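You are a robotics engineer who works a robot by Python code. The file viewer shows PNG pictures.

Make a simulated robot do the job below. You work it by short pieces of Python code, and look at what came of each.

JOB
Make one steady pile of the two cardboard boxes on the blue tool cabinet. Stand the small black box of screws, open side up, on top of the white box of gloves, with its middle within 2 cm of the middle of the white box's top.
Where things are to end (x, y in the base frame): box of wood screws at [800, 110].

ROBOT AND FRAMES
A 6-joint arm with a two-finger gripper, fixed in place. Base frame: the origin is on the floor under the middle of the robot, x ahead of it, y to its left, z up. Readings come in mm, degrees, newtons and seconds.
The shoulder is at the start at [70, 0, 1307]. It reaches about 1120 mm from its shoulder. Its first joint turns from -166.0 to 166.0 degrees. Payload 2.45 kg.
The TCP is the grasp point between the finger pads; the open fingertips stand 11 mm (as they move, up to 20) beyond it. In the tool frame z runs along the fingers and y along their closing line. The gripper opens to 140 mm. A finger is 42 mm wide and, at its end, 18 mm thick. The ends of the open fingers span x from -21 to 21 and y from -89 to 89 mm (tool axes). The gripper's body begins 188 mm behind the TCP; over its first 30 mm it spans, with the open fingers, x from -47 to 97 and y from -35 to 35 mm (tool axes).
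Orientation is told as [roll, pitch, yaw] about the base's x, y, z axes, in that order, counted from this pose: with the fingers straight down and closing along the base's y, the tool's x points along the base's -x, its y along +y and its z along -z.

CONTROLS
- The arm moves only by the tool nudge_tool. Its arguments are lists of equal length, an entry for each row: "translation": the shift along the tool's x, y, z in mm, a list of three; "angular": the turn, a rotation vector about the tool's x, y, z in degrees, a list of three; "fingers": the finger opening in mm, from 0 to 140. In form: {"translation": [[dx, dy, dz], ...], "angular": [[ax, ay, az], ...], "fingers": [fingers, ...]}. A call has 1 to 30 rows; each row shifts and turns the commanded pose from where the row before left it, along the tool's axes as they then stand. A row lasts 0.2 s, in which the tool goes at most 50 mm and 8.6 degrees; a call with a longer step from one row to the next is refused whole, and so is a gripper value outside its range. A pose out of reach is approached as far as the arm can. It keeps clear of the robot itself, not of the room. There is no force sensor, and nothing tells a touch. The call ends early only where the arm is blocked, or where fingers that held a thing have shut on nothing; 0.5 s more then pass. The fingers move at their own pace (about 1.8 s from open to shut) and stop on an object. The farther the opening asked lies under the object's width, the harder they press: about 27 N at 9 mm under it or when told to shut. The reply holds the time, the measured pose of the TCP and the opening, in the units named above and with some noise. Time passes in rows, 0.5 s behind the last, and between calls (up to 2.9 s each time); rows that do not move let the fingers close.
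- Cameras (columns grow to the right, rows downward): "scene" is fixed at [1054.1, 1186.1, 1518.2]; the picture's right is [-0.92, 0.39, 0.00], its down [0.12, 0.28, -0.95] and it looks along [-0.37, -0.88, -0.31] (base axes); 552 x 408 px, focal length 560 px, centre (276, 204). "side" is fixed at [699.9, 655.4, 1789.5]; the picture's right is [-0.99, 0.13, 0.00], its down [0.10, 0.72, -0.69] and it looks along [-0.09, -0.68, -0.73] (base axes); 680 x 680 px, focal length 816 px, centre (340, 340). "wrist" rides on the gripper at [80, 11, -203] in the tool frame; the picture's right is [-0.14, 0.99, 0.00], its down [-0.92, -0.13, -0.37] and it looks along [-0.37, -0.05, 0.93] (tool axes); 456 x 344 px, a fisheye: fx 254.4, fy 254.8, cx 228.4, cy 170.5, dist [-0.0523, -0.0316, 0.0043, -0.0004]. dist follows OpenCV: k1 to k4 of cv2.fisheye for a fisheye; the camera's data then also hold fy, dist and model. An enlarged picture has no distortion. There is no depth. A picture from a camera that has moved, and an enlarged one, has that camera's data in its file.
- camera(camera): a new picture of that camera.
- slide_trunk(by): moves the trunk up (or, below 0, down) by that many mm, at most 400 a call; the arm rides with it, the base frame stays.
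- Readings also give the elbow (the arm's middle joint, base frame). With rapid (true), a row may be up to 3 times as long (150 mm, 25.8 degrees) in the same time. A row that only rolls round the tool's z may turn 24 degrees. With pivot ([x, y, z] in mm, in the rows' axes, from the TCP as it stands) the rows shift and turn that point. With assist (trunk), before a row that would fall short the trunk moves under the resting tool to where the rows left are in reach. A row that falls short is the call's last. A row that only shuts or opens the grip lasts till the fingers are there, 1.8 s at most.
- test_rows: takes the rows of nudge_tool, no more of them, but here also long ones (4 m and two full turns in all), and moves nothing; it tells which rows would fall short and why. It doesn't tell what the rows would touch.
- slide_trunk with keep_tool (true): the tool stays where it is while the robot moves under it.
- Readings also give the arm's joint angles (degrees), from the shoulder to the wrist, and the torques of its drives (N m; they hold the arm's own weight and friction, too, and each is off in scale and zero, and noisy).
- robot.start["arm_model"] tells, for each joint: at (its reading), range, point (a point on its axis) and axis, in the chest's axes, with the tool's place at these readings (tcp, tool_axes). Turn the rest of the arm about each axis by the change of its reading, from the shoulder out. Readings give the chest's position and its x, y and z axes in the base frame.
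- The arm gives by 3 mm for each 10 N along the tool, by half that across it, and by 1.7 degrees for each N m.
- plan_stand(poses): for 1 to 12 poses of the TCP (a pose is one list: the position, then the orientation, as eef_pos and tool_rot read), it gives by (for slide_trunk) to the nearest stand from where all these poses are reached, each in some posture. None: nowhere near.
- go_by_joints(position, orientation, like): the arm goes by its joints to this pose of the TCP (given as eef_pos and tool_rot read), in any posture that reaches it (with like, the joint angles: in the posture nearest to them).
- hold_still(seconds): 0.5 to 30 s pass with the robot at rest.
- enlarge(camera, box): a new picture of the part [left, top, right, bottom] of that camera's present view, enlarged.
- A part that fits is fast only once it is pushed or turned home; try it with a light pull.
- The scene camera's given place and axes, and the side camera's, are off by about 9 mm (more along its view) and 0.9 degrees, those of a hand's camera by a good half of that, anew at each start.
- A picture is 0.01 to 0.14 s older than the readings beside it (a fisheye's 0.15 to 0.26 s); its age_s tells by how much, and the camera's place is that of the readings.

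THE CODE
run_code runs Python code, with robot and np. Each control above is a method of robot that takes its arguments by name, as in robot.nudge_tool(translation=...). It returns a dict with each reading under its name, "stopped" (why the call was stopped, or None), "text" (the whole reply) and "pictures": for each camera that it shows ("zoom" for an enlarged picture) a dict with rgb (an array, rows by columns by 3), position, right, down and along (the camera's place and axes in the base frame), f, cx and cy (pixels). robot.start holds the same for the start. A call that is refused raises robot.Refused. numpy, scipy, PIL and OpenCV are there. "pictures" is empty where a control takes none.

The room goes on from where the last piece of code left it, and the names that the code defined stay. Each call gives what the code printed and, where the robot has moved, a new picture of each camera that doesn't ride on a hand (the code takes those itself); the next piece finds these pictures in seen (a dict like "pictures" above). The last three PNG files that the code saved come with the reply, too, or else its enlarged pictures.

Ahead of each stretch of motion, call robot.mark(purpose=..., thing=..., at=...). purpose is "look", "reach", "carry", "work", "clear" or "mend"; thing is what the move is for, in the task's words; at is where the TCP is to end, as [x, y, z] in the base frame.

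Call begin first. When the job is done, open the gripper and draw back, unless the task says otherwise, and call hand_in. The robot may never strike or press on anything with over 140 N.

Request:
begin()

```text
The code runs in /workdir/runs/start0.
time: 0.0
eef_pos: [479.9, 419.1, 1283.4]
tool_rot: [0.0, 0.0, -0.1]
gripper_width: 140.0
joint angles: [-45.7, 24.0, 0.0, 82.1, 0.0, 73.9, 45.7]
joint torques: [2.13, -21.57, -1.18, -9.97, 0.05, -0.19, 0.26]
elbow: [213.5, 147.1, 1668.1]
trunk travel left (down, up): [-117.0, 113.0]
chest position: [40.0, 0.5, 1306.2]
chest axes: [[1.0, 0.0, 0.0], [0.0, 1.0, 0.0], [0.0, 0.0, 1.0]]
at 0 s; pictures: scene, side
```

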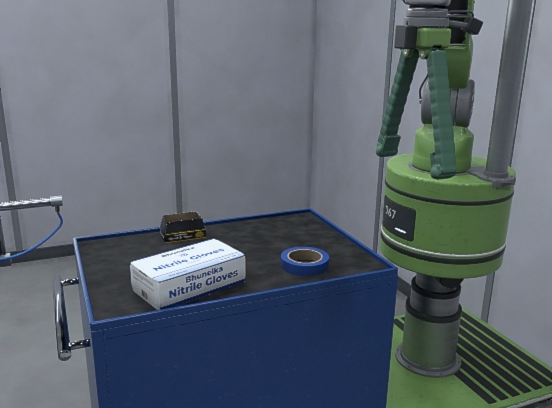

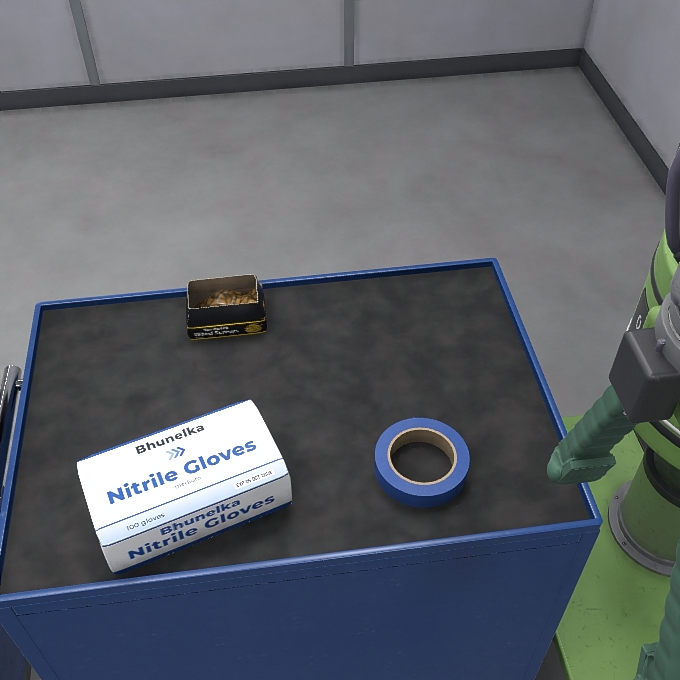

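```python
import numpy as np
from PIL import Image
print({k:(v if k!='pictures' else list(v)) for k,v in robot.start.items()})
for n,p in robot.start['pictures'].items():
    print(n,{k:v for k,v in p.items() if k!='rgb'})
z1=robot.enlarge(camera='side',box=[170,250,290,370])['pictures']['zoom']
z2=robot.enlarge(camera='scene',box=[140,190,232,260])['pictures']['zoom']
print({k:(v if k!='rgb' else v.shape) for k,v in z1.items()})
print({k:(v if k!='rgb' else v.shape) for k,v in z2.items()})
w0=robot.camera(camera='wrist')['pictures']['wrist']
print({k:(v if k!='rgb' else v.shape) for k,v in w0.items()})
Image.fromarray(z1['rgb']).save('z1.png');Image.fromarray(z2['rgb']).save('z2.png');Image.fromarray(w0['rgb']).save('w0.png')
```

```text
{'stopped': None, 'text': 'time: 0.0\neef_pos: [479.9, 419.1, 1283.4]\ntool_rot: [0.0, 0.0, -0.1]\ngripper_width: 140.0\njoint angles: [-45.7, 24.0, 0.0, 82.1, 0.0, 73.9, 45.7]\njoint torques: [2.13, -21.57, -1.18, -9.97, 0.05, -0.19, 0.26]\nelbow: [213.5, 147.1, 1668.1]\ntrunk travel left (down, up): [-117.0, 113.0]\nchest position: [40.0, 0.5, 1306.2]\nchest axes: [[1.0, 0.0, 0.0], [0.0, 1.0, 0.0], [0.0, 0.0, 1.0]]', 'time': 0.0, 'eef_pos': [479.9, 419.1, 1283.4], 'tool_rot': [0.0, 0.0, -0.1], 'gripper_width': 140.0, 'joint angles': [-45.7, 24.0, 0.0, 82.1, 0.0, 73.9, 45.7], 'joint torques': [2.13, -21.57, -1.18, -9.97, 0.05, -0.19, 0.26], 'elbow': [213.5, 147.1, 1668.1], 'trunk travel left (down, up)': [-117.0, 113.0], 'chest position': [40.0, 0.5, 1306.2], 'chest axes': [[1.0, 0.0, 0.0], [0.0, 1.0, 0.0], [0.0, 0.0, 1.0]], 'pictures': ['scene', 'wrist', 'side'], 'arm_model': {'at': [-45.67, 24.04, 0.0, 82.06, 0.0, 73.91, 45.67], 'range': [[-164.0, 164.0], [-84.0, 118.0], [0.0, 0.0], [2.0, 147.0], [-164.0, 164.0], [-115.0, 115.0], [-172.0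, 172.0]], 'point': [[30.0, 0.0, -175.0], [30.0, 0.0, 0.0], [65.5, 36.4, 114.0], [174.0, 147.4, 363.6], [264.2, 239.8, 368.0], [439.5, 419.2, 295.7], [439.5, 419.2, 225.7]], 'axis': [[0.0, 0.0, -1.0], [-0.7153, 0.6988, 0.0], [0.0, 0.0, 0.0], [-0.7153, 0.6988, 0.0], [0.6714, 0.6873, -0.2772], [-0.7153, 0.6988, 0.0], [0.0, 0.0, -1.0]], 'slides': [False, False, False, False, False, False, False], 'tcp': [439.5, 419.2, -24.3], 'tool_axes': [[-1.0, 0.0, 0.0], [0.0, 1.0, 0.0], [0.0, 0.0, -1.0]]}}
scene {'position': array([1054.1, 1186.1, 1518.2]), 'right': array([-0.9227,  0.3854,  0.    ]), 'down': array([ 0.119 ,  0.2848, -0.9512]), 'along': array([-0.3666, -0.8777, -0.3087]), 'f': 560.5, 'cx': 276.0, 'cy': 204.0, 'age_s': 0.122}
wrist {'position': array([ 398.9,  431.1, 1486.9]), 'right': array([ 1.374e-01,  9.905e-01, -2.000e-04]), 'down': array([ 0.9202, -0.1275,  0.3701]), 'along': array([ 0.3666, -0.0511, -0.929 ]), 'f': 254.4, 'cx': 228.4, 'cy': 170.5, 'fy': 254.8, 'dist': array([-0.0523, -0.0316,  0.0043, -0.0004]), 'model': 'fisheye', 'age_s': 0.18}
side {'position': array([ 699.9,  655.4, 1789.5]), 'right': array([-0.9912,  0.1322,  0.    ]), 'down': array([ 0.0959,  0.7189, -0.6885]), 'along': array([-0.091 , -0.6824, -0.7253]), 'f': 816.1, 'cx': 340.0, 'cy': 340.0, 'age_s': 0.116}
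{'position': array([ 699.9,  655.4, 1789.5]), 'right': array([-0.9912,  0.1322,  0.    ]), 'down': array([ 0.0959,  0.7189, -0.6885]), 'along': array([-0.091 , -0.6824, -0.7253]), 'f': 4624.4, 'cx': 963.3, 'cy': 510.0, 'age_s': 0.116, 'rgb': (680, 680, 3)}
{'position': array([1054.1, 1186.1, 1518.2]), 'right': array([-0.9227,  0.3854,  0.    ]), 'down': array([ 0.119 ,  0.2848, -0.9512]), 'along': array([-0.3666, -0.8777, -0.3087]), 'f': 3266.8, 'cx': 800.6, 'cy': 81.6, 'age_s': 0.122, 'rgb': (408, 552, 3)}
{'position': array([ 398.9,  431.1, 1486.9]), 'right': array([ 1.374e-01,  9.905e-01, -2.000e-04]), 'down': array([ 0.9202, -0.1275,  0.3701]), 'along': array([ 0.3666, -0.0511, -0.929 ]), 'f': 254.4, 'cx': 228.4, 'cy': 170.5, 'fy': 254.8, 'dist': array([-0.0523, -0.0316,  0.0043, -0.0004]), 'model': 'fisheye', 'age_s': 0.18, 'rgb': (344, 456, 3)}
at 0 s; pictures: z1.png, z2.png, w0.png
```

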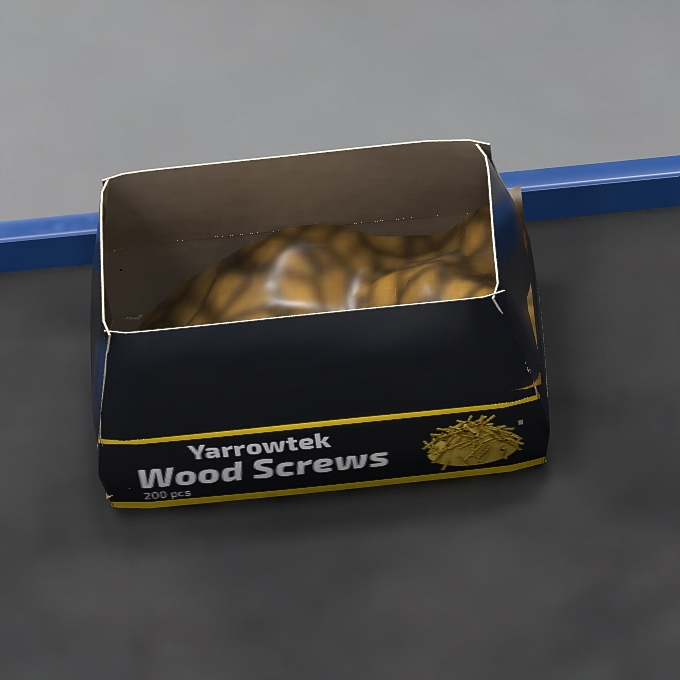

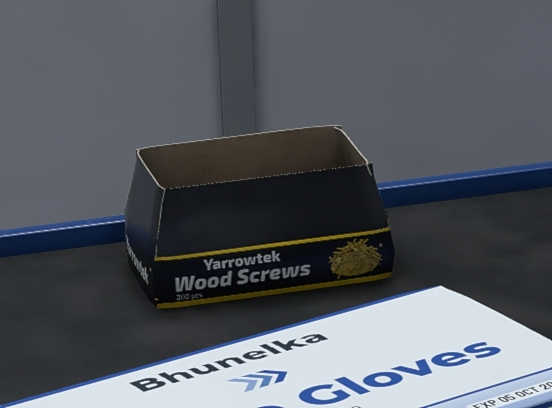

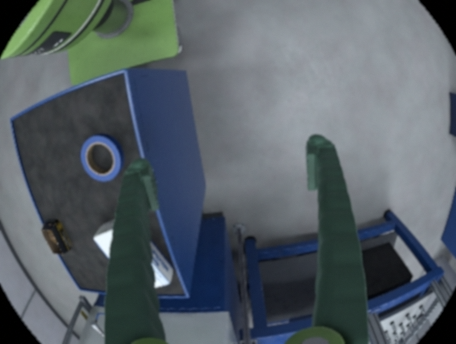

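```python
z3=robot.enlarge(camera='side',box=[65,370,305,610])['pictures']['zoom']
z4=robot.enlarge(camera='scene',box=[118,222,256,324])['pictures']['zoom']
Image.fromarray(z3['rgb']).save('z3.png');Image.fromarray(z4['rgb']).save('z4.png')
print({k:(v if k!='rgb' else v.shape) for k,v in z3.items()})
print({k:(v if k!='rgb' else v.shape) for k,v in z4.items()})
```

```text
{'position': array([ 699.9,  655.4, 1789.5]), 'right': array([-0.9912,  0.1322,  0.    ]), 'down': array([ 0.0959,  0.7189, -0.6885]), 'along': array([-0.091 , -0.6824, -0.7253]), 'f': 2312.2, 'cx': 779.2, 'cy': -85.0, 'age_s': 0.116, 'rgb': (680, 680, 3)}
{'position': array([1054.1, 1186.1, 1518.2]), 'right': array([-0.9227,  0.3854,  0.    ]), 'down': array([ 0.119 ,  0.2848, -0.9512]), 'along': array([-0.3666, -0.8777, -0.3087]), 'f': 2241.9, 'cx': 632.0, 'cy': -72.0, 'age_s': 0.122, 'rgb': (408, 552, 3)}
at 0 s; pictures: z3.png, z4.png
```

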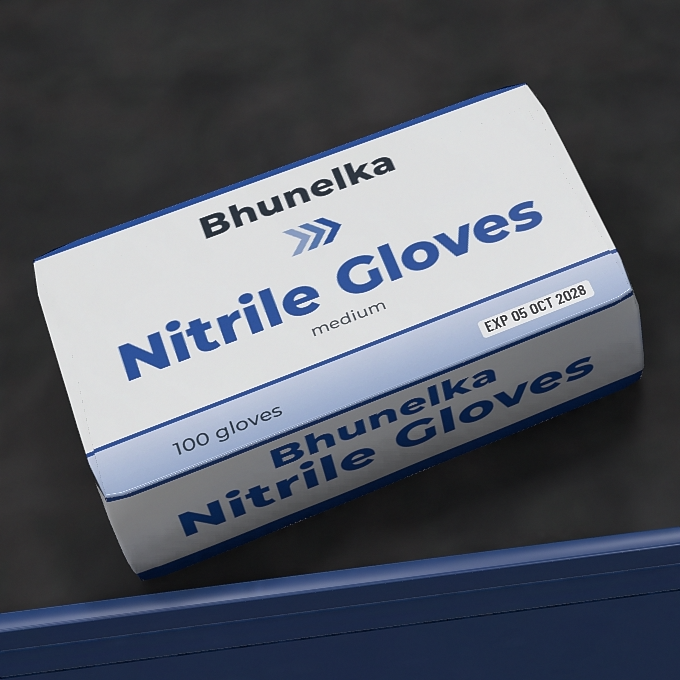

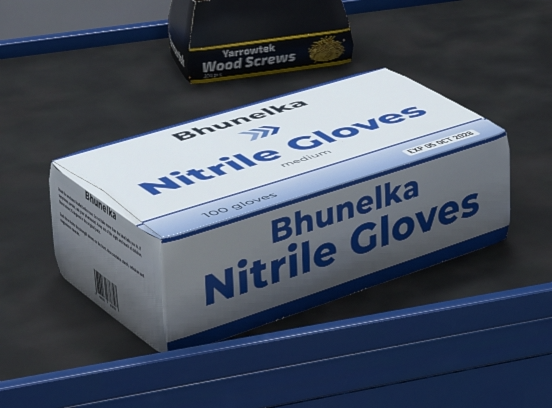

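```python
import cv2
def ray(p,uv):
    if p.get('model')=='fisheye':
        K=np.array([[p['f'],0,p['cx']],[0,p['fy'],p['cy']],[0,0,1]])
        x,y=cv2.fisheye.undistortPoints(np.array([[uv]],float),K,np.array(p['dist']))[0,0]
    else:
        x,y=(uv[0]-p['cx'])/p['f'],(uv[1]-p['cy'])/p['f']
    d=np.array(p['along'])+x*np.array(p['right'])+y*np.array(p['down'])
    return np.array(p['position'],float),d/np.linalg.norm(d)
def tri(*obs):
    A=np.zeros((3,3));b=np.zeros(3);rs=[ray(p,uv) for p,uv in obs]
    for o,d in rs:
        M=np.eye(3)-np.outer(d,d);A+=M;b+=M@o
    X=np.linalg.solve(A,b)
    return X,[np.linalg.norm(np.cross(X-o,d)) for o,d in rs]
def onz(p,uv,z):
    o,d=ray(p,uv);return o+d*(z-o[2])/d[2]
np.set_printoptions(precision=1,suppress=True)
S=robot.start['pictures']['side'];C=robot.start['pictures']['scene']
pts={
's_top_farL':((z1,(104,180)),(z2,(137,150))),
's_top_farR':((z1,(482,142)),(z2,(340,126))),
's_top_nearR':((z1,(497,294)),(z2,(368,164))),
's_top_nearL':((z1,(107,331)),(z2,(163,189))),
's_yelL':((z1,(101,442)),(z2,(157,259))),
's_yelR':((z1,(539,397)),(z2,(388,229))),
's_botL':((z1,(113,508)),(z2,(158,309))),
's_botR':((z1,(545,463)),(z2,(391,277))),
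'g_farL':((z3,(34,261)),(z4,(53,160))),
'g_farR':((z3,(526,84)),(z4,(386,68))),
'g_nearR':((z3,(633,291)),(z4,(506,134))),
'g_nearL':((z3,(107,499)),(z4,(162,238))),
'g_botL':((z3,(143,580)),(z4,(167,351))),
'g_botR':((z3,(642,375)),(z4,(507,236))),
'g_arrow':((z3,(340,224)),(z4,(280,128))),
'c_farL':((S,(37,305)),(C,(74,238))),
'c_farR':((S,(496,259)),(C,(310,209))),
'c_nearR':((S,(600,521)),(C,(397,268))),
}
for k,v in pts.items():
    X,e=tri(*v);print(k,X,np.array(e))
```

```text
s_top_farL [ 797.3 -183.6 1043.1] [2.3 2.3]
s_top_farR [ 706.  -184.9 1042.5] [1.2 1.2]
s_top_nearR [ 706.4 -134.1 1040.6] [2. 2.]
s_top_nearL [ 796.9 -132.6 1041.8] [2.2 2.2]
s_yelL [ 802.5 -125.7 1012.9] [2.5 2.5]
s_yelR [ 699.4 -129.3 1010.6] [2.5 2.5]
s_botL [ 803.  -126.8  989.5] [2.7 2.7]
s_botR [ 699.2 -129.1  988.1] [2.2 2.2]
g_farL [ 919.1  103.3 1051.3] [2.9 2.9]
g_farR [ 724.8   39.6 1049.6] [1.7 1.7]
g_nearR [ 689.9  144.  1044.7] [1.6 1.6]
g_nearL [ 885.   209.5 1048.8] [2.9 2.9]
g_botL [885.3 208.7 988. ] [4. 4.]
g_botR [689.5 143.1 984.3] [2.2 2.2]
g_arrow [ 801.3  100.3 1049.1] [1.8 1.8]
c_farL [1012.9 -209.7 1003.5] [4.6 4.6]
c_farR [ 348.2 -234.7  988.3] [2.5 2.5]
c_nearR [348.2 214.4 985.7] [1.4 1.4]
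at 0 s; pictures: none, as the robot has not moved
```

```python
z5=robot.enlarge(camera='scene',box=[330,10,552,190])['pictures']['zoom']
z6=robot.enlarge(camera='side',box=[520,360,680,520])['pictures']['zoom']
z7=robot.enlarge(camera='wrist',box=[20,200,100,270])['pictures']['zoom']
for n,z in (('z5',z5),('z6',z6),('z7',z7)):
    Image.fromarray(z['rgb']).save(n+'.png')
    print({k:(v if k!='rgb' else v.shape) for k,v in z.items()})
```

```text
{'position': array([1054.1, 1186.1, 1518.2]), 'right': array([-0.9,  0.4,  0. ]), 'down': array([ 0.1,  0.3, -1. ]), 'along': array([-0.4, -0.9, -0.3]), 'f': 1270.4, 'cx': -73.6, 'cy': 439.7, 'age_s': 0.122, 'rgb': (408, 552, 3)}
{'position': array([ 699.9,  655.4, 1789.5]), 'right': array([-1. ,  0.1,  0. ]), 'down': array([ 0.1,  0.7, -0.7]), 'along': array([-0.1, -0.7, -0.7]), 'f': 3468.3, 'cx': -765.0, 'cy': -85.0, 'age_s': 0.116, 'rgb': (680, 680, 3)}
{'position': array([ 398.9,  431.1, 1486.9]), 'right': array([ 0.1,  1. , -0. ]), 'down': array([ 0.9, -0.1,  0.4]), 'along': array([ 0.4, -0.1, -0.9]), 'f': 579.8, 'cx': 784.3, 'cy': 3.1, 'age_s': 0.18, 'rgb': (456, 456, 3)}
at 0 s; pictures: z5.png, z6.png, z7.png
```

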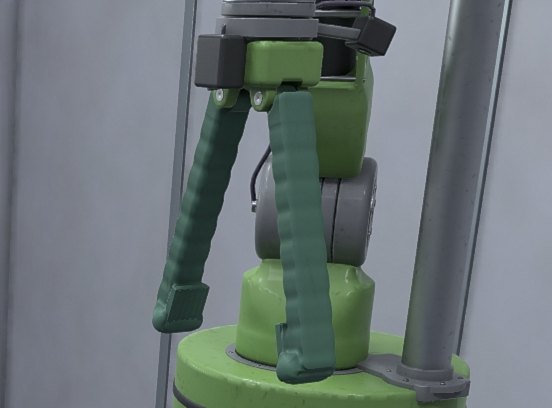

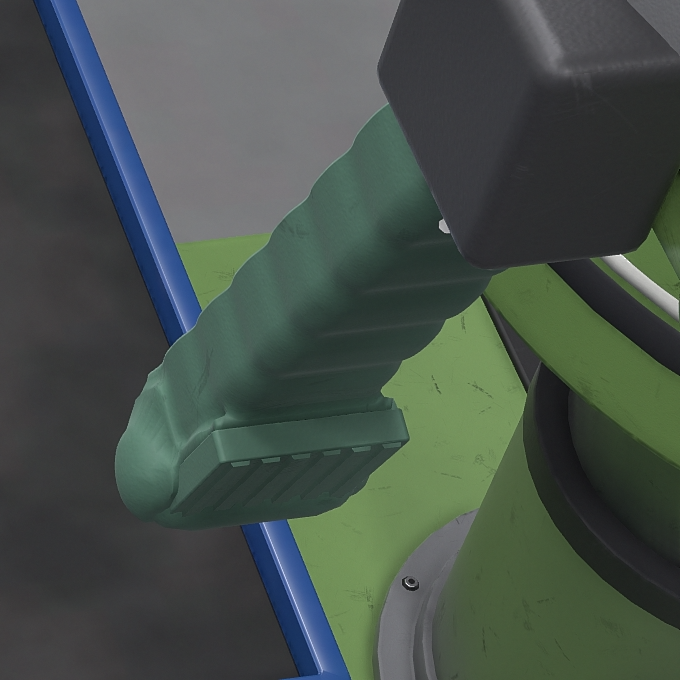

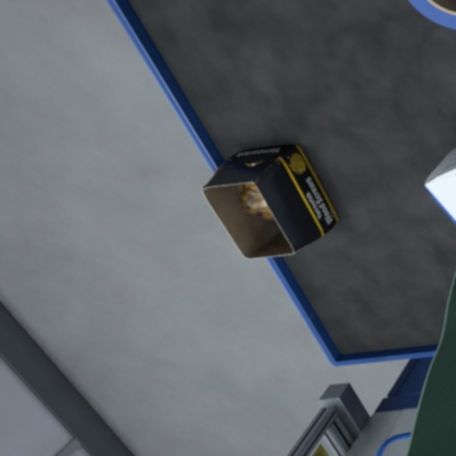

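```python
def proj(p,X):
    v=np.array(X,float)-p['position'];c=np.array([v@p['right'],v@p['down'],v@p['along']])
    if p.get('model')=='fisheye':
        K=np.array([[p['f'],0,p['cx']],[0,p['fy'],p['cy']],[0,0,1]])
        return cv2.fisheye.distortPoints(np.array([[c[:2]/c[2]]]),K,np.array(p['dist']))[0,0]
    return np.array([p['cx']+p['f']*c[0]/c[2],p['cy']+p['f']*c[1]/c[2]])
wobs={'s_top_farL':(247,257),'s_top_farR':(203,188),'s_top_nearR':(255,182),'s_top_nearL':(294,253),'s_botL':(339,221),'s_botR':(298,145)}
for k,uv in wobs.items():
    X,_=tri(*pts[k]);print(k,proj(z7,X),uv,tri(*pts[k],(z7,uv)))
for uv in [(127,262),(158,309),(391,277)]: print(onz(z2,uv,988))
for uv in [(125,222),(157,259),(388,229)]: print(onz(z2,uv,1011))
for uv in [(522,189),(539,397),(101,442),(92,262)]: print(onz(z1,uv,1012))
z8=robot.enlarge(camera='wrist',box=[70,190,200,310])['pictures']['zoom']
z9=robot.enlarge(camera='wrist',box=[60,55,190,195])['pictures']['zoom']
z10=robot.enlarge(camera='wrist',box=[36,214,78,258])['pictures']['zoom']
for n,z in (('z8',z8),('z9',z9),('z10',z10)):
    Image.fromarray(z['rgb']).save(n+'.png')
```

```text
s_top_farL [239.7 279.1] (247, 257) (array([ 794.1, -194.9, 1030.6]), [np.float64(2.7151093145381293), np.float64(9.738274562832617), np.float64(11.245528540942987)])
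s_top_farR [193.1 207.8] (203, 188) (array([ 702.3, -193.4, 1031.8]), [np.float64(3.2118312935741122), np.float64(8.145202847387935), np.float64(10.60843369394796)])
s_top_nearR [244.9 201. ] (255, 182) (array([ 702.9, -140.5, 1030.8]), [np.float64(2.462027968023465), np.float64(8.441695378479167), np.float64(10.589716374662352)])
s_top_nearL [287.9 272.6] (294, 253) (array([ 794. , -141.7, 1030.9]), [np.float64(2.3103848218170477), np.float64(8.734375034114072), np.float64(10.049631162566937)])
s_botL [333.2 238.1] (339, 221) (array([ 800.2, -134.3,  979. ]), [np.float64(1.730798591491362), np.float64(8.938295003921963), np.float64(10.095453095988534)])
s_botR [289.8 160.2] (298, 145) (array([ 696. , -133.9,  979.5]), [np.float64(1.8807610843778857), np.float64(7.900184511437949), np.float64(9.63828481064851)])
[ 804.9 -195.7  988. ]
[ 804.  -134.3  988. ]
[ 700.5 -132.1  988. ]
[ 806.5 -185.2 1011. ]
[ 803.1 -134.4 1011. ]
[ 701.1 -131.6 1011. ]
[ 696.4 -199.5 1012. ]
[ 697.3 -126.1 1012. ]
[ 800.4 -124.8 1012. ]
[ 802.2 -187.  1012. ]
at 0 s; pictures: z8.png, z9.png, z10.png
```

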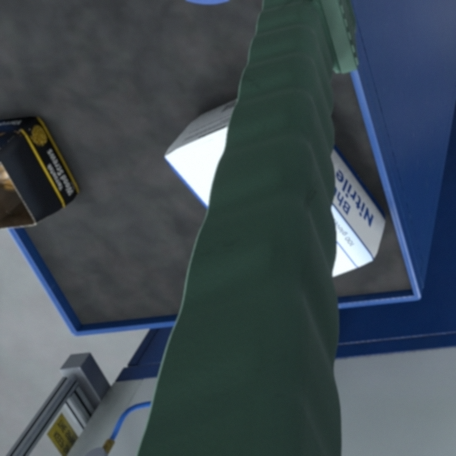

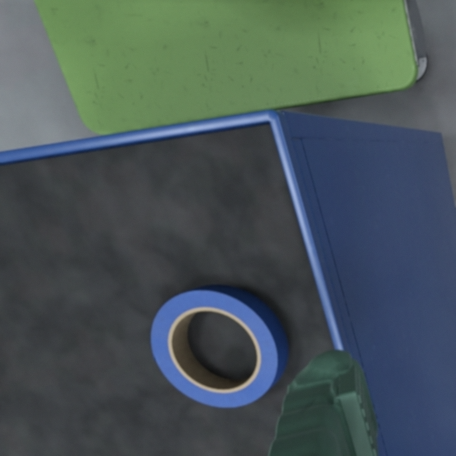

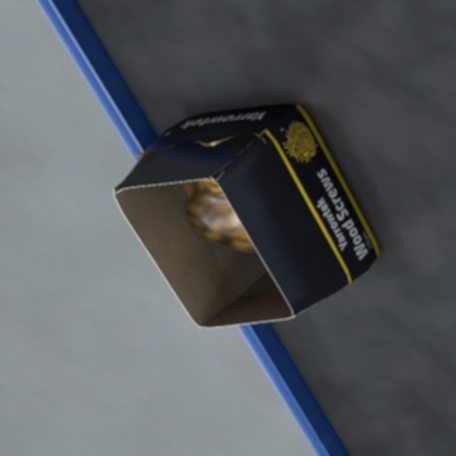

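```python
from scipy.spatial.transform import Rotation as Rot
R0=np.diag([-1.,1,-1])
def Rof(rpy): return Rot.from_euler('xyz',rpy,degrees=True).as_matrix()@R0
state={'r':robot.start}
def rows_from(P,RPY,F,p0=None,r0=None):
    p=np.array(state['r']['eef_pos'] if p0 is None else p0,float);R=Rof(state['r']['tool_rot'] if r0 is None else r0)
    T=[];A=[]
    for q,rpy in zip(P,RPY):
        Rn=Rof(rpy);T.append((R.T@(np.array(q)-p)).tolist());A.append(Rot.from_matrix(R.T@Rn).as_rotvec(degrees=True).tolist())
        p=np.array(q,float);R=Rn
    return dict(translation=T,angular=A,fingers=[float(f) for f in F])
def ease(n):
    t=np.arange(1,n+1)/n;return 0.5-0.5*np.cos(np.pi*t)
def line(p1,rpy1,f0,f1,n):
    p0=np.array(state['r']['eef_pos']);r0=np.array(state['r']['tool_rot']);s=ease(n)
    return rows_from([p0+(np.array(p1)-p0)*k for k in s],[r0+(np.array(rpy1)-r0)*k for k in s],[f0+(f1-f0)*k for k in s])
def go(rows,**k):
    r=robot.nudge_tool(**rows,**k);state['r']=r;print(r['stopped'],'\n',r['text']);return r
W=[[750,-165,1120],[750,-165,1000],[750,-165,1090],[803,112,1100],[803,112,1060],[803,112,1160]]
print(robot.test_rows(**rows_from(W,[[0,0,1]]*3+[[0,0,18]]*3,[100]*6))['text'])
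```

```text
every row is in reach
at 0 s; pictures: scene, side
```

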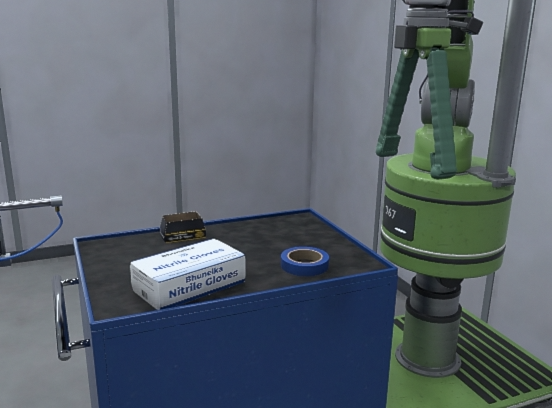

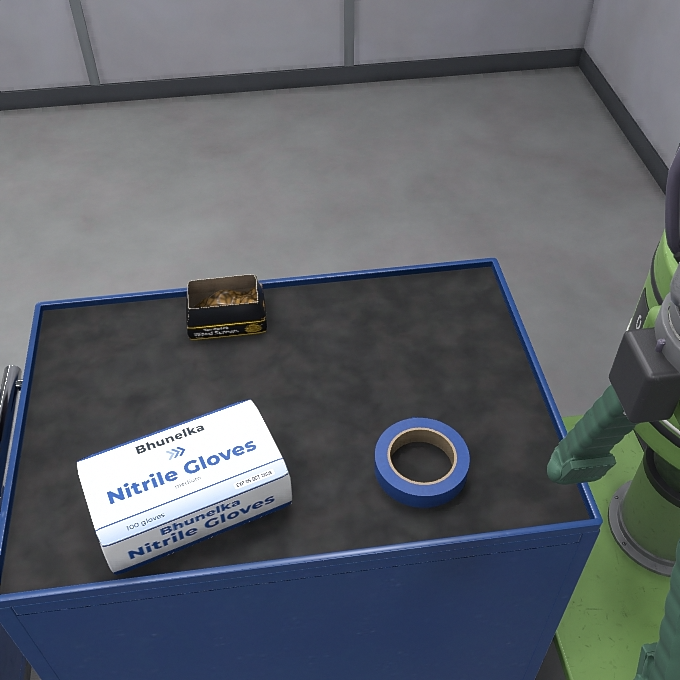

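```python
robot.mark(purpose='reach',thing='small black box of screws',at=[748,-170,1100])
r1=go(line([748,-170,1100],[0,0,1.0],140,100,23))
robot.camera(camera='side')
w1=robot.camera(camera='wrist')['pictures']['wrist']
a1=robot.enlarge(camera='wrist',box=[165,95,295,225])['pictures']['zoom']
a2=robot.enlarge(camera='side',box=[130,170,310,350])['pictures']['zoom']
a3=robot.enlarge(camera='scene',box=[100,130,270,256])['pictures']['zoom']
Image.fromarray(np.hstack([np.pad(w1['rgb'],((0,112),(0,0),(0,0))),a1['rgb']])).save('a1.png')
Image.fromarray(a2['rgb']).save('a2.png');Image.fromarray(a3['rgb']).save('a3.png')
```

```text
None 
 time: 5.0
eef_pos: [750.0, -171.1, 1099.5]
tool_rot: [0.0, 0.2, 1.2]
gripper_width: 100.8
joint angles: [14.0, 48.6, 0.0, 67.6, -0.1, 64.0, -15.2]
joint torques: [1.45, -30.29, -1.5, -10.11, -0.1, -0.22, 0.24]
elbow: [397.4, -80.7, 1552.4]
joints allow a turn about the tool's z of: [180.0, -150.0]
trunk travel left (down, up): [-117.0, 113.0]
chest position: [40.1, 0.4, 1306.2]
chest axes: [[1.0, 0.0, -0.0001], [0.0, 1.0, 0.0001], [0.0001, -0.0001, 1.0]]
at 5 s; pictures: scene, side, a1.png, a2.png, a3.png
```

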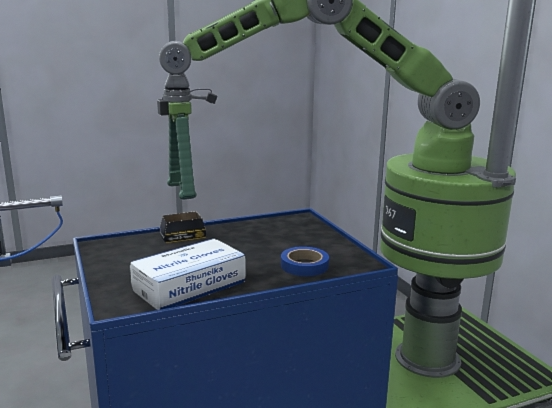

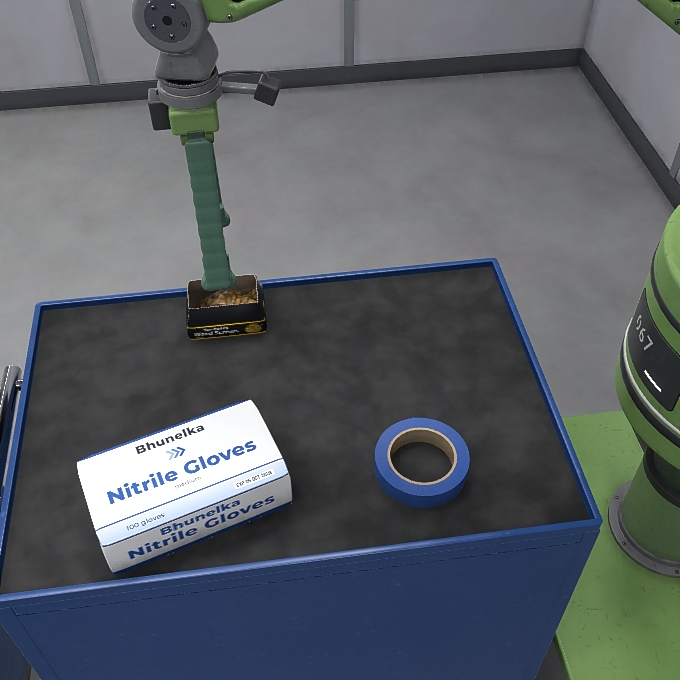

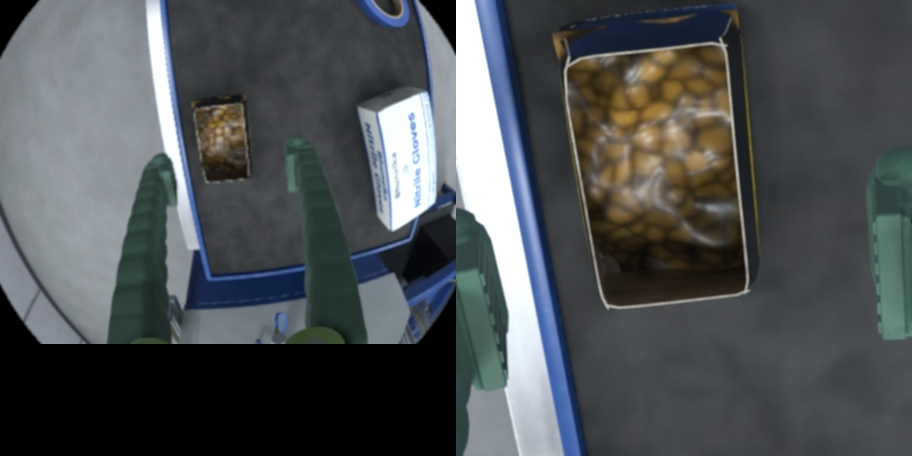

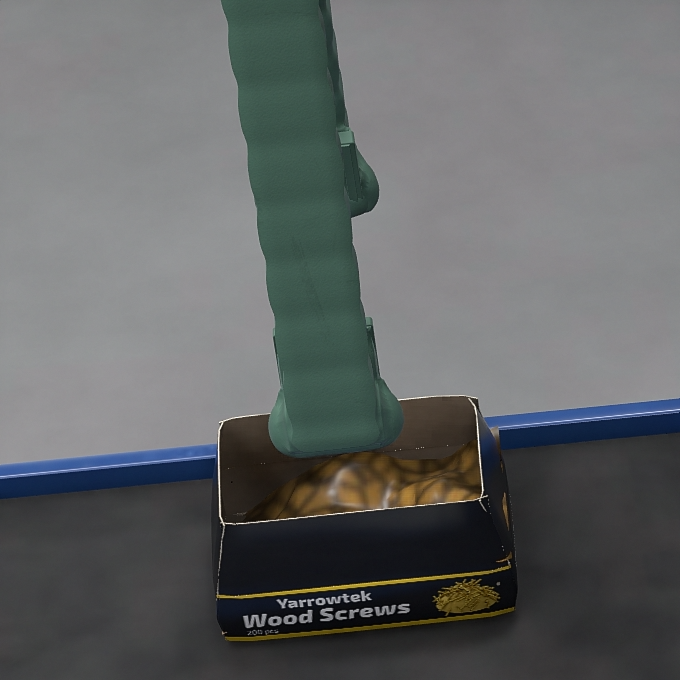

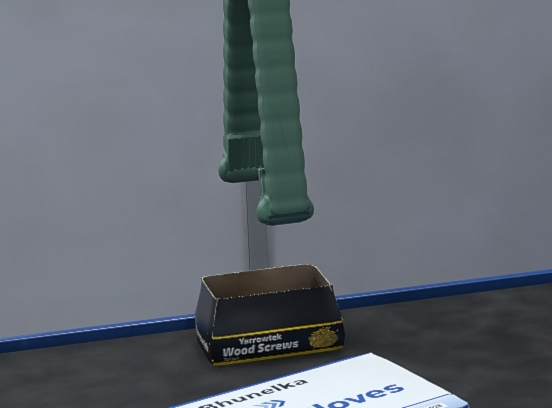

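```python
a4=robot.enlarge(camera='wrist',box=[345,80,445,235])['pictures']['zoom']
a5=robot.enlarge(camera='wrist',box=[135,85,325,245])['pictures']['zoom']
a6=robot.enlarge(camera='scene',box=[135,145,227,213])['pictures']['zoom']
a7=robot.enlarge(camera='side',box=[160,188,274,302])['pictures']['zoom']
up=lambda z,k=2: cv2.resize(z['rgb'],None,fx=k,fy=k,interpolation=cv2.INTER_CUBIC)
Image.fromarray(up(a4)).save('a4.png');Image.fromarray(up(a5)).save('a5.png')
Image.fromarray(np.hstack([np.pad(a6['rgb'],((0,272),(0,0),(0,0))),a7['rgb']])).save('a6.png')
```

```text
at 5 s; pictures: a4.png, a5.png, a6.png
```

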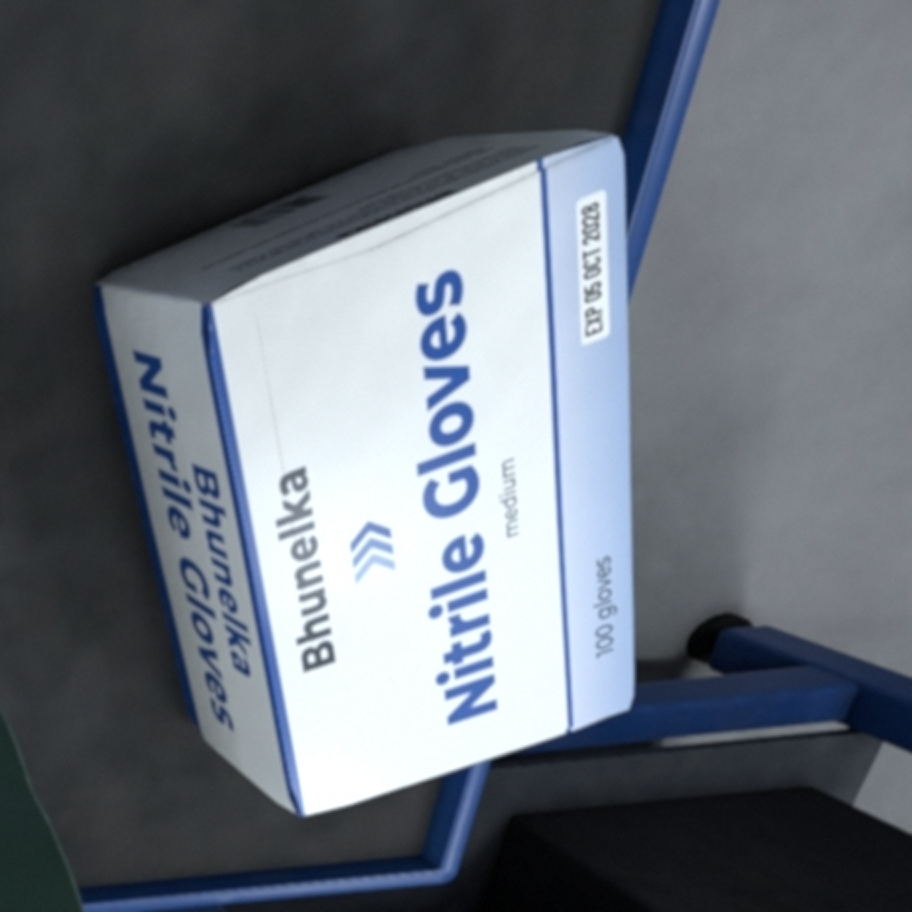

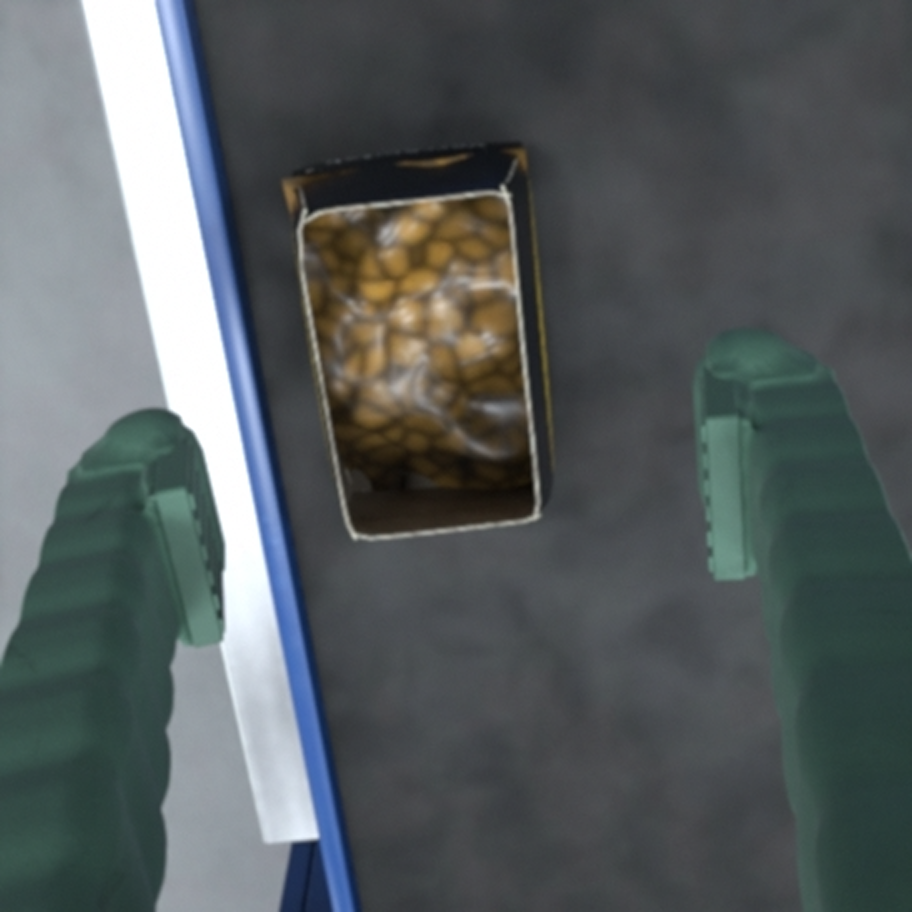

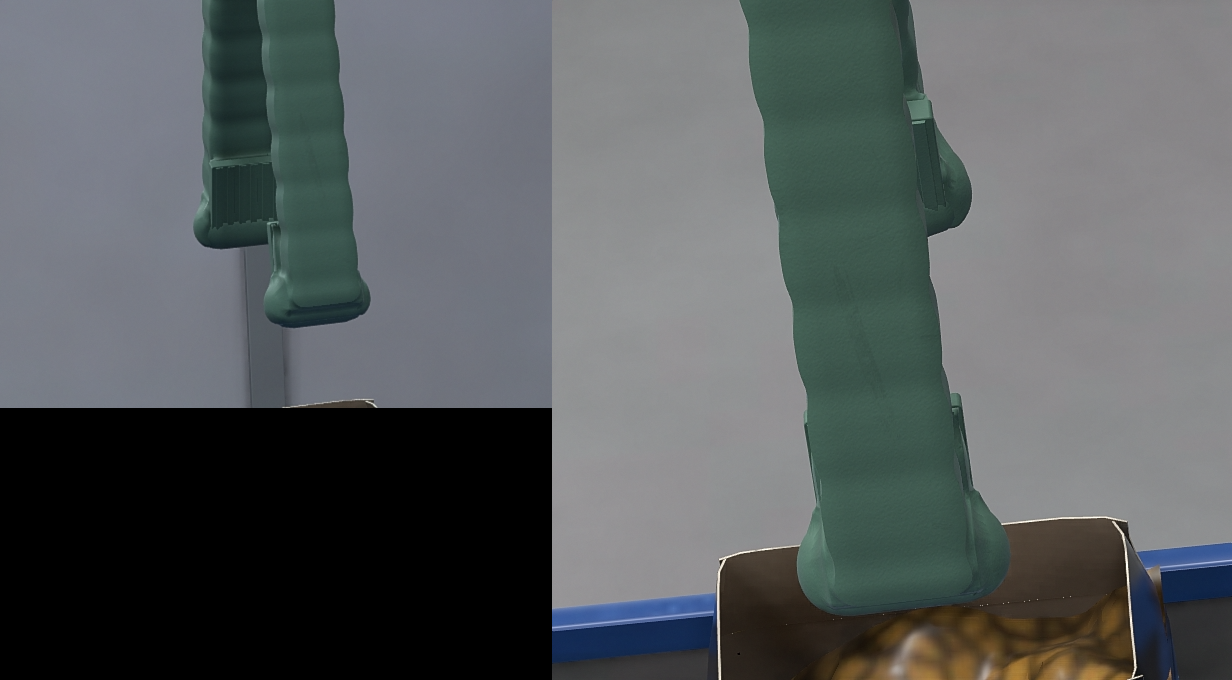

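```python
from scipy.optimize import least_squares
def camname(p):
    if np.allclose(p['position'],S['position'],atol=1):return 0
    if np.allclose(p['position'],C['position'],atol=1):return 1
    return 2
def corr(p,e):
    B=np.array([p['right'],p['down'],p['along']]).T
    B2=B@Rot.from_rotvec(np.radians(e[3:6])).as_matrix()
    q=dict(p);q['position']=p['position']+B@e[:3];q['right'],q['down'],q['along']=B2.T;return q
obs={k:list(v) for k,v in pts.items()}
for k in ('c_farL',): obs[k].append((z7,(336,362)))
obs['c_nearR'].append((z9,(275,114)))
for k,uv in {'s_top_farL':(201,326),'s_top_farR':(116,192),'s_top_nearR':(214,179),'s_top_nearL':(292,317),'s_botL':(381,253),'s_botR':(300,104),'s_yelL':(352,282),'s_yelR':(267,131)}.items(): obs[k].append((z10,uv))
h=lambda u,v:(u/2,v/2)
for k,uv in {'s_top_farL':h(355,538),'s_top_farR':h(303,216),'s_top_nearR':h(508,193),'s_top_nearL':h(538,517)}.items(): obs[k].append((a5,uv))
for k,uv in {'g_farL':h(302,815),'g_farR':h(210,304),'g_nearR':h(620,138),'g_nearL':h(633,708),'g_arrow':h(368,521)}.items(): obs[k].append((a4,uv))
obs['g_farR'].append((z8,(165,155)))
obs['g_exp']=[(z3,(536,309)),(z4,(441,143)),(a4,h(593,268))]
obs['g_med']=[(z3,(349,319)),(z4,(307,160)),(a4,h(510,498))]
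obs['g_100']=[(z3,(177,449)),(z4,(206,215)),(a4,h(605,655))]
obs['g_botfarR']=[(a4,h(97,285))]
del obs['g_botfarR']
names=list(obs)
def tool(r,t): return np.array(r['eef_pos'])+Rof(r['tool_rot'])@np.array(t)
r0=robot.start
# finger features: (param index, signs, reading, picture, uv)
fo=[(0,(1,-1),r1,a5,h(222,640)),(0,(1,1),r1,a5,h(715,579)),(0,(1,-1),r1,a7,(380,120)),(0,(-1,-1),r1,a6,(212,165)),
    (1,(1,-1),r1,a5,h(186,489)),(1,(1,1),r1,a5,h(708,418)),(1,(1,-1),r1,a7,(393,203)),(1,(-1,-1),r1,a6,(213,228)),
    (2,(0,1),r1,a7,(352,557)),(2,(0,1),r1,a6,(317.5,299)),
    (3,(1,-1),r0,z6,(409,440)),(3,(-1,-1),r0,z6,(218,461)),(3,(1,-1),r0,z5,(209,287)),(3,(-1,-1),r0,z5,(173,287)),
    (4,(0,-1),r0,z5,(177,318)),(4,(0,1),r0,z5,(306,367))]
fp0=np.array([[15,46,-20],[15,51,6],[0,60,5],[15,64,-22],[0,80,1]],float)
fps=np.array([[5,5,10],[5,3,10],[1,2,3],[5,5,10],[1,2,3]],float)
def unpack(x): return x[:18].reshape(3,6),x[18:33].reshape(5,3),x[33:].reshape(-1,3)
sig=np.array([[7,7,12,.7,.7,.7],[7,7,12,.7,.7,.7],[4,4,6,.4,.4,.4]])
def perp(p,uv,X):
    o,d=ray(p,uv);v=X-o;return np.cross(v,d)/(0.4+0.0006*np.linalg.norm(v))
def res(x):
    E,F,P=unpack(x);out=[(E/sig).ravel(),((F-fp0)/fps).ravel()]
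    for k,X in zip(names,P):
        for p,uv in obs[k]: out.append(perp(corr(p,E[camname(p)]),uv,X)/(3 if k[0]=='c' else 1))
    for i,(sx,sy),r,p,uv in fo: out.append(perp(corr(p,E[camname(p)]),uv,tool(r,F[i]*[sx,sy,1])))
    return np.concatenate(out)
x0=np.concatenate([np.zeros(18),fp0.ravel()]+[tri(*obs[k])[0] for k in names])
sol=least_squares(res,x0,loss='soft_l1');E,F,P=unpack(sol.x)
np.set_printoptions(precision=2,suppress=True)
print(E,F,np.sqrt(np.mean(sol.fun**2)),np.abs(sol.fun).max())
PT=dict(zip(names,P))
for k in names: print(k,PT[k])
cc=lambda p:corr(p,E[camname(p)])
print('screw top mid',np.mean([PT[k] for k in names if k.startswith('s_top')],0))
print('glove top mid',np.mean([PT[k] for k in ('g_farL','g_farR','g_nearL','g_nearR')],0))
```

```text
[[ -2.25   1.04   2.81  -0.23   0.32   0.17]
 [-10.23  18.39  -7.34   0.09   0.56  -0.77]
 [ -4.8   -6.23  -2.66  -0.66   0.3    0.34]] [[ -6.2   44.54 -29.63]
 [ 12.23  52.24   0.78]
 [ -0.    60.52   4.24]
 [ 16.51  64.73 -27.37]
 [  0.    81.1    1.81]] 1.7792812818467474 18.415780647820082
s_top_farL [ 792.26 -204.27 1015.24]
s_top_farR [ 699.81 -203.31 1016.24]
s_top_nearR [ 700.44 -150.54 1015.16]
s_top_nearL [ 792.42 -151.11 1015.33]
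s_yelL [ 798.86 -143.75  985.76]
s_yelR [ 693.74 -143.62  985.77]
s_botL [ 799.3  -143.89  962.41]
s_botR [ 693.35 -143.56  962.62]
g_farL [ 920.08   88.22 1023.04]
g_farR [ 720.38   25.44 1023.49]
g_nearR [ 686.87  135.76 1022.81]
g_nearL [ 885.72  199.49 1023.26]
g_botL [885.38 199.53 961.59]
g_botR [685.08 134.51 960.36]
g_arrow [ 798.97   87.8  1023.47]
c_farL [1014.16 -238.2   969.73]
c_farR [ 336.64 -243.99  969.12]
c_nearR [343.09 218.22 972.6 ]
g_exp [ 723.85  138.51 1023.25]
g_med [ 796.42  133.34 1023.03]
g_100 [ 861.01  182.14 1023.64]
screw top mid [ 746.23 -177.31 1015.49]
glove top mid [ 803.26  112.23 1023.15]
at 5 s; pictures: none, as the robot has not moved
```

```python
fo=[(0,(-1,-1),r1,a5,h(222,640)),(0,(-1,1),r1,a5,h(713,579)),(0,(1,-1),r1,a7,(380,120)),(0,(-1,-1),r1,a6,(212,165)),
    (0,(1,-1),r1,a5,h(188,489)),(0,(1,1),r1,a5,h(705,418)),(1,(1,-1),r1,a7,(393,203)),(1,(-1,-1),r1,a6,(213,228))]+fo[8:]
sol=least_squares(res,x0,loss='soft_l1');E,F,P=unpack(sol.x)
print(E,F,np.sqrt(np.mean(sol.fun**2)),np.abs(sol.fun).max())
PT=dict(zip(names,P))
for k in names: print(k,PT[k])
sm=np.mean([PT[k] for k in names if k.startswith('s_top')],0);gm=np.mean([PT[k] for k in ('g_farL','g_farR','g_nearL','g_nearR')],0)
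print('screw top mid',sm,'glove top mid',gm)
J=sol.jac;cov=np.linalg.inv(J.T@J);sd=np.sqrt(np.diag(cov))[33:].reshape(-1,3);print('sd',sd[0],sd[6],sd[8])
zb=PT['s_botL'][2];zy=PT['s_yelL'][2]
print('shoulder corners',onz(cc(a5),h(283,180),zy+3),onz(cc(a5),h(526,149),zy+3),onz(cc(z2),(127,262),zb))
for zr in (zb+8,zb+12): print('rim',onz(cc(a5),h(243,330),zr),onz(cc(z1),(600,186),zr),onz(cc(z2),(470,178),zr))
print('rim foot',onz(cc(a5),h(251,330),zb),onz(cc(z1),(600,214),zb),onz(cc(z2),(470,198),zb))
```

```text
[[ 3.69 -1.57  4.57 -0.5  -0.16  0.39]
 [-3.42  9.17 -7.83 -0.38  0.17 -0.65]
 [-4.29  1.83 -3.48  0.1   0.31  0.06]] [[ 15.66  46.27 -24.87]
 [ 15.84  52.22   3.83]
 [ -0.    60.42   5.92]
 [ 16.37  64.67 -27.17]
 [  0.    81.24   1.31]] 0.3266608369675718 1.310080962907224
s_top_farL [ 796.95 -204.46 1013.06]
s_top_farR [ 703.98 -204.2  1013.74]
s_top_nearR [ 704.29 -150.47 1013.37]
s_top_nearL [ 796.55 -150.68 1013.74]
s_yelL [ 802.54 -143.36  983.66]
s_yelR [ 697.5  -143.82  983.68]
s_botL [ 803.08 -143.92  959.89]
s_botR [ 697.13 -144.23  960.07]
g_farL [ 922.45   89.   1023.38]
g_farR [ 723.29   27.12 1023.49]
g_nearR [ 689.27  137.97 1023.75]
g_nearL [ 887.63  200.27 1023.97]
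g_botL [887.82 200.79 962.52]
g_botR [687.89 135.67 959.98]
g_arrow [ 801.71   89.24 1023.98]
c_farL [1018.81 -238.16  966.17]
c_farR [ 341.26 -243.74  964.17]
c_nearR [343.81 214.91 968.11]
g_exp [ 726.3   140.47 1024.1 ]
g_med [ 798.88  134.77 1023.76]
g_100 [ 863.07  183.08 1024.38]
screw top mid [ 750.44 -177.45 1013.48] glove top mid [ 805.66  113.59 1023.65]
sd [0.79 0.71 2.94] [1.16 1.88 3.1 ] [1.25 1.26 2.83]
shoulder corners [ 696.41 -212.08  986.66] [ 696.03 -143.05  986.66] [ 804.38 -205.11  959.89]
rim [ 741.6  -235.11  967.89] [ 675.44 -233.64  967.89] [ 631.62 -235.64  967.89]
rim [ 740.75 -234.27  971.89] [ 675.53 -229.32  971.89] [ 634.78 -225.13  971.89]
rim foot [ 743.6  -234.23  959.89] [ 676.12 -231.63  959.89] [ 633.61 -229.74  959.89]
at 5 s; pictures: none, as the robot has not moved
```

```python
robot.mark(purpose='reach',thing='small black box of screws',at=[750.3,-177.3,986])
p0=np.array(r1['eef_pos']);o0=np.array(r1['tool_rot']);p1=np.array([750.3,-177.3,986]);n=9;s=ease(n)
sx=np.concatenate([ease(4),np.ones(n-4)])
Pp=[np.r_[p0[:2]+(p1-p0)[:2]*a,p0[2]+(p1-p0)[2]*b] for a,b in zip(sx,s)]
r2=go(rows_from(Pp,[o0*(1-a) for a in sx],[94,88]+[83]*(n-2)))
b1=robot.enlarge(camera='wrist',box=[135,75,325,245])['pictures']['zoom']
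b2=robot.enlarge(camera='side',box=[170,250,290,370])['pictures']['zoom']
b3=robot.enlarge(camera='scene',box=[140,190,232,260])['pictures']['zoom']
```

```text
None 
 time: 7.1
eef_pos: [749.9, -174.9, 986.1]
tool_rot: [-0.2, -0.2, -0.2]
gripper_width: 83.3
joint angles: [14.4, 56.5, 0.0, 70.1, -0.1, 53.2, -14.1]
joint torques: [2.03, -31.64, -1.46, -8.27, -0.01, -0.27, 0.22]
elbow: [430.6, -91.1, 1503.3]
joints allow a turn about the tool's z of: [180.0, -150.0]
trunk travel left (down, up): [-117.0, 113.0]
chest position: [40.0, 0.5, 1306.2]
chest axes: [[1.0, 0.0, 0.0], [0.0, 1.0, 0.0], [0.0, 0.0, 1.0]]
at 7 s; pictures: scene, side, 027_zoom.png, 028_zoom.png, 029_zoom.png
```

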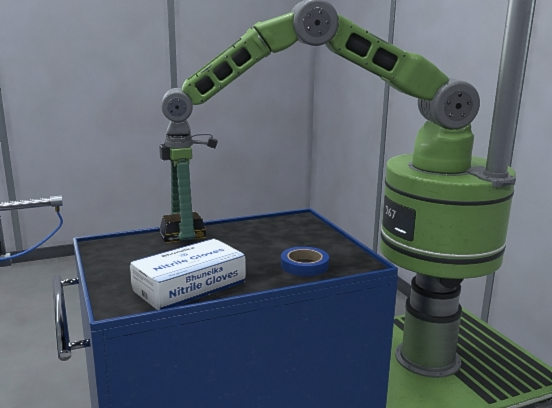

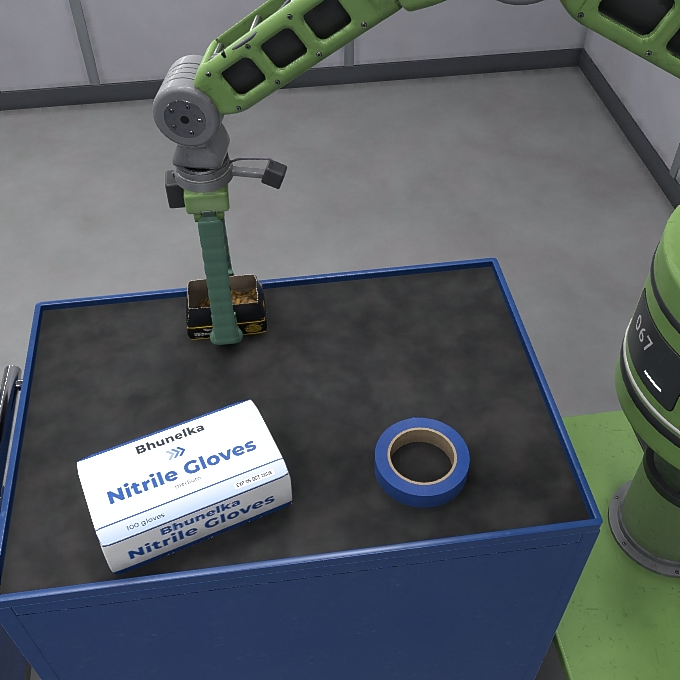

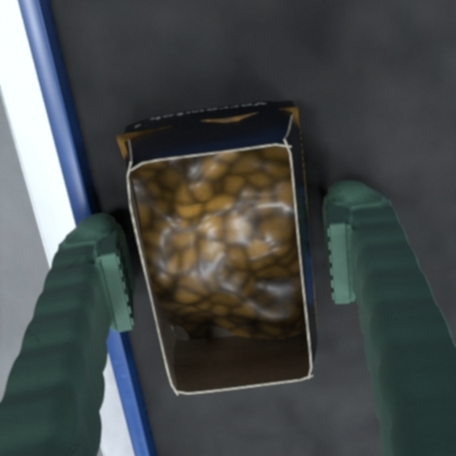

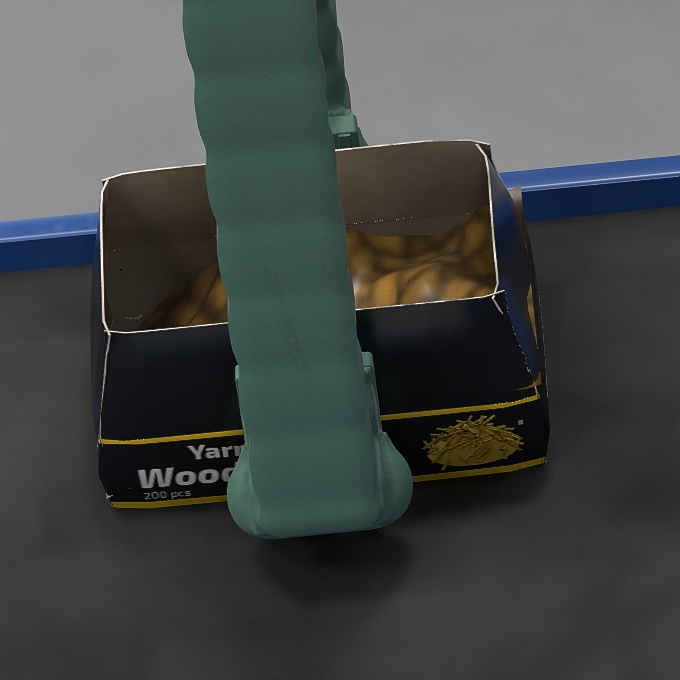

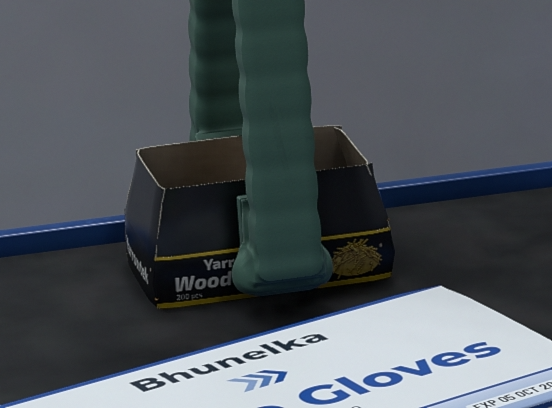

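```python
robot.mark(purpose='reach',thing='small black box of screws',at=[750,-177,985])
r3=go(dict(translation=[[0,-0.7,0.4]]*3+[[0,0,0]],angular=[[0,0,0]]*4,fingers=[58]*4))
c1=robot.enlarge(camera='wrist',box=[135,75,325,245])['pictures']['zoom']
c2=robot.enlarge(camera='side',box=[170,250,290,370])['pictures']['zoom']
c3=robot.enlarge(camera='scene',box=[140,190,232,260])['pictures']['zoom']
```

```text
None 
 time: 8.8
eef_pos: [750.0, -178.0, 985.2]
tool_rot: [-0.1, -0.3, -0.1]
gripper_width: 71.7
joint angles: [14.6, 56.6, 0.0, 70.2, -0.1, 53.0, -14.5]
joint torques: [1.57, -29.79, -1.41, -8.29, -0.38, -0.62, 0.31]
elbow: [425.8, -92.4, 1502.5]
joints allow a turn about the tool's z of: [180.0, -150.0]
trunk travel left (down, up): [-117.0, 113.0]
chest position: [39.7, 0.5, 1306.2]
chest axes: [[1.0, 0.0, 0.0002], [0.0, 1.0, 0.0], [-0.0002, 0.0, 1.0]]
at 9 s; pictures: scene, side, 032_zoom.png, 033_zoom.png, 034_zoom.png
```

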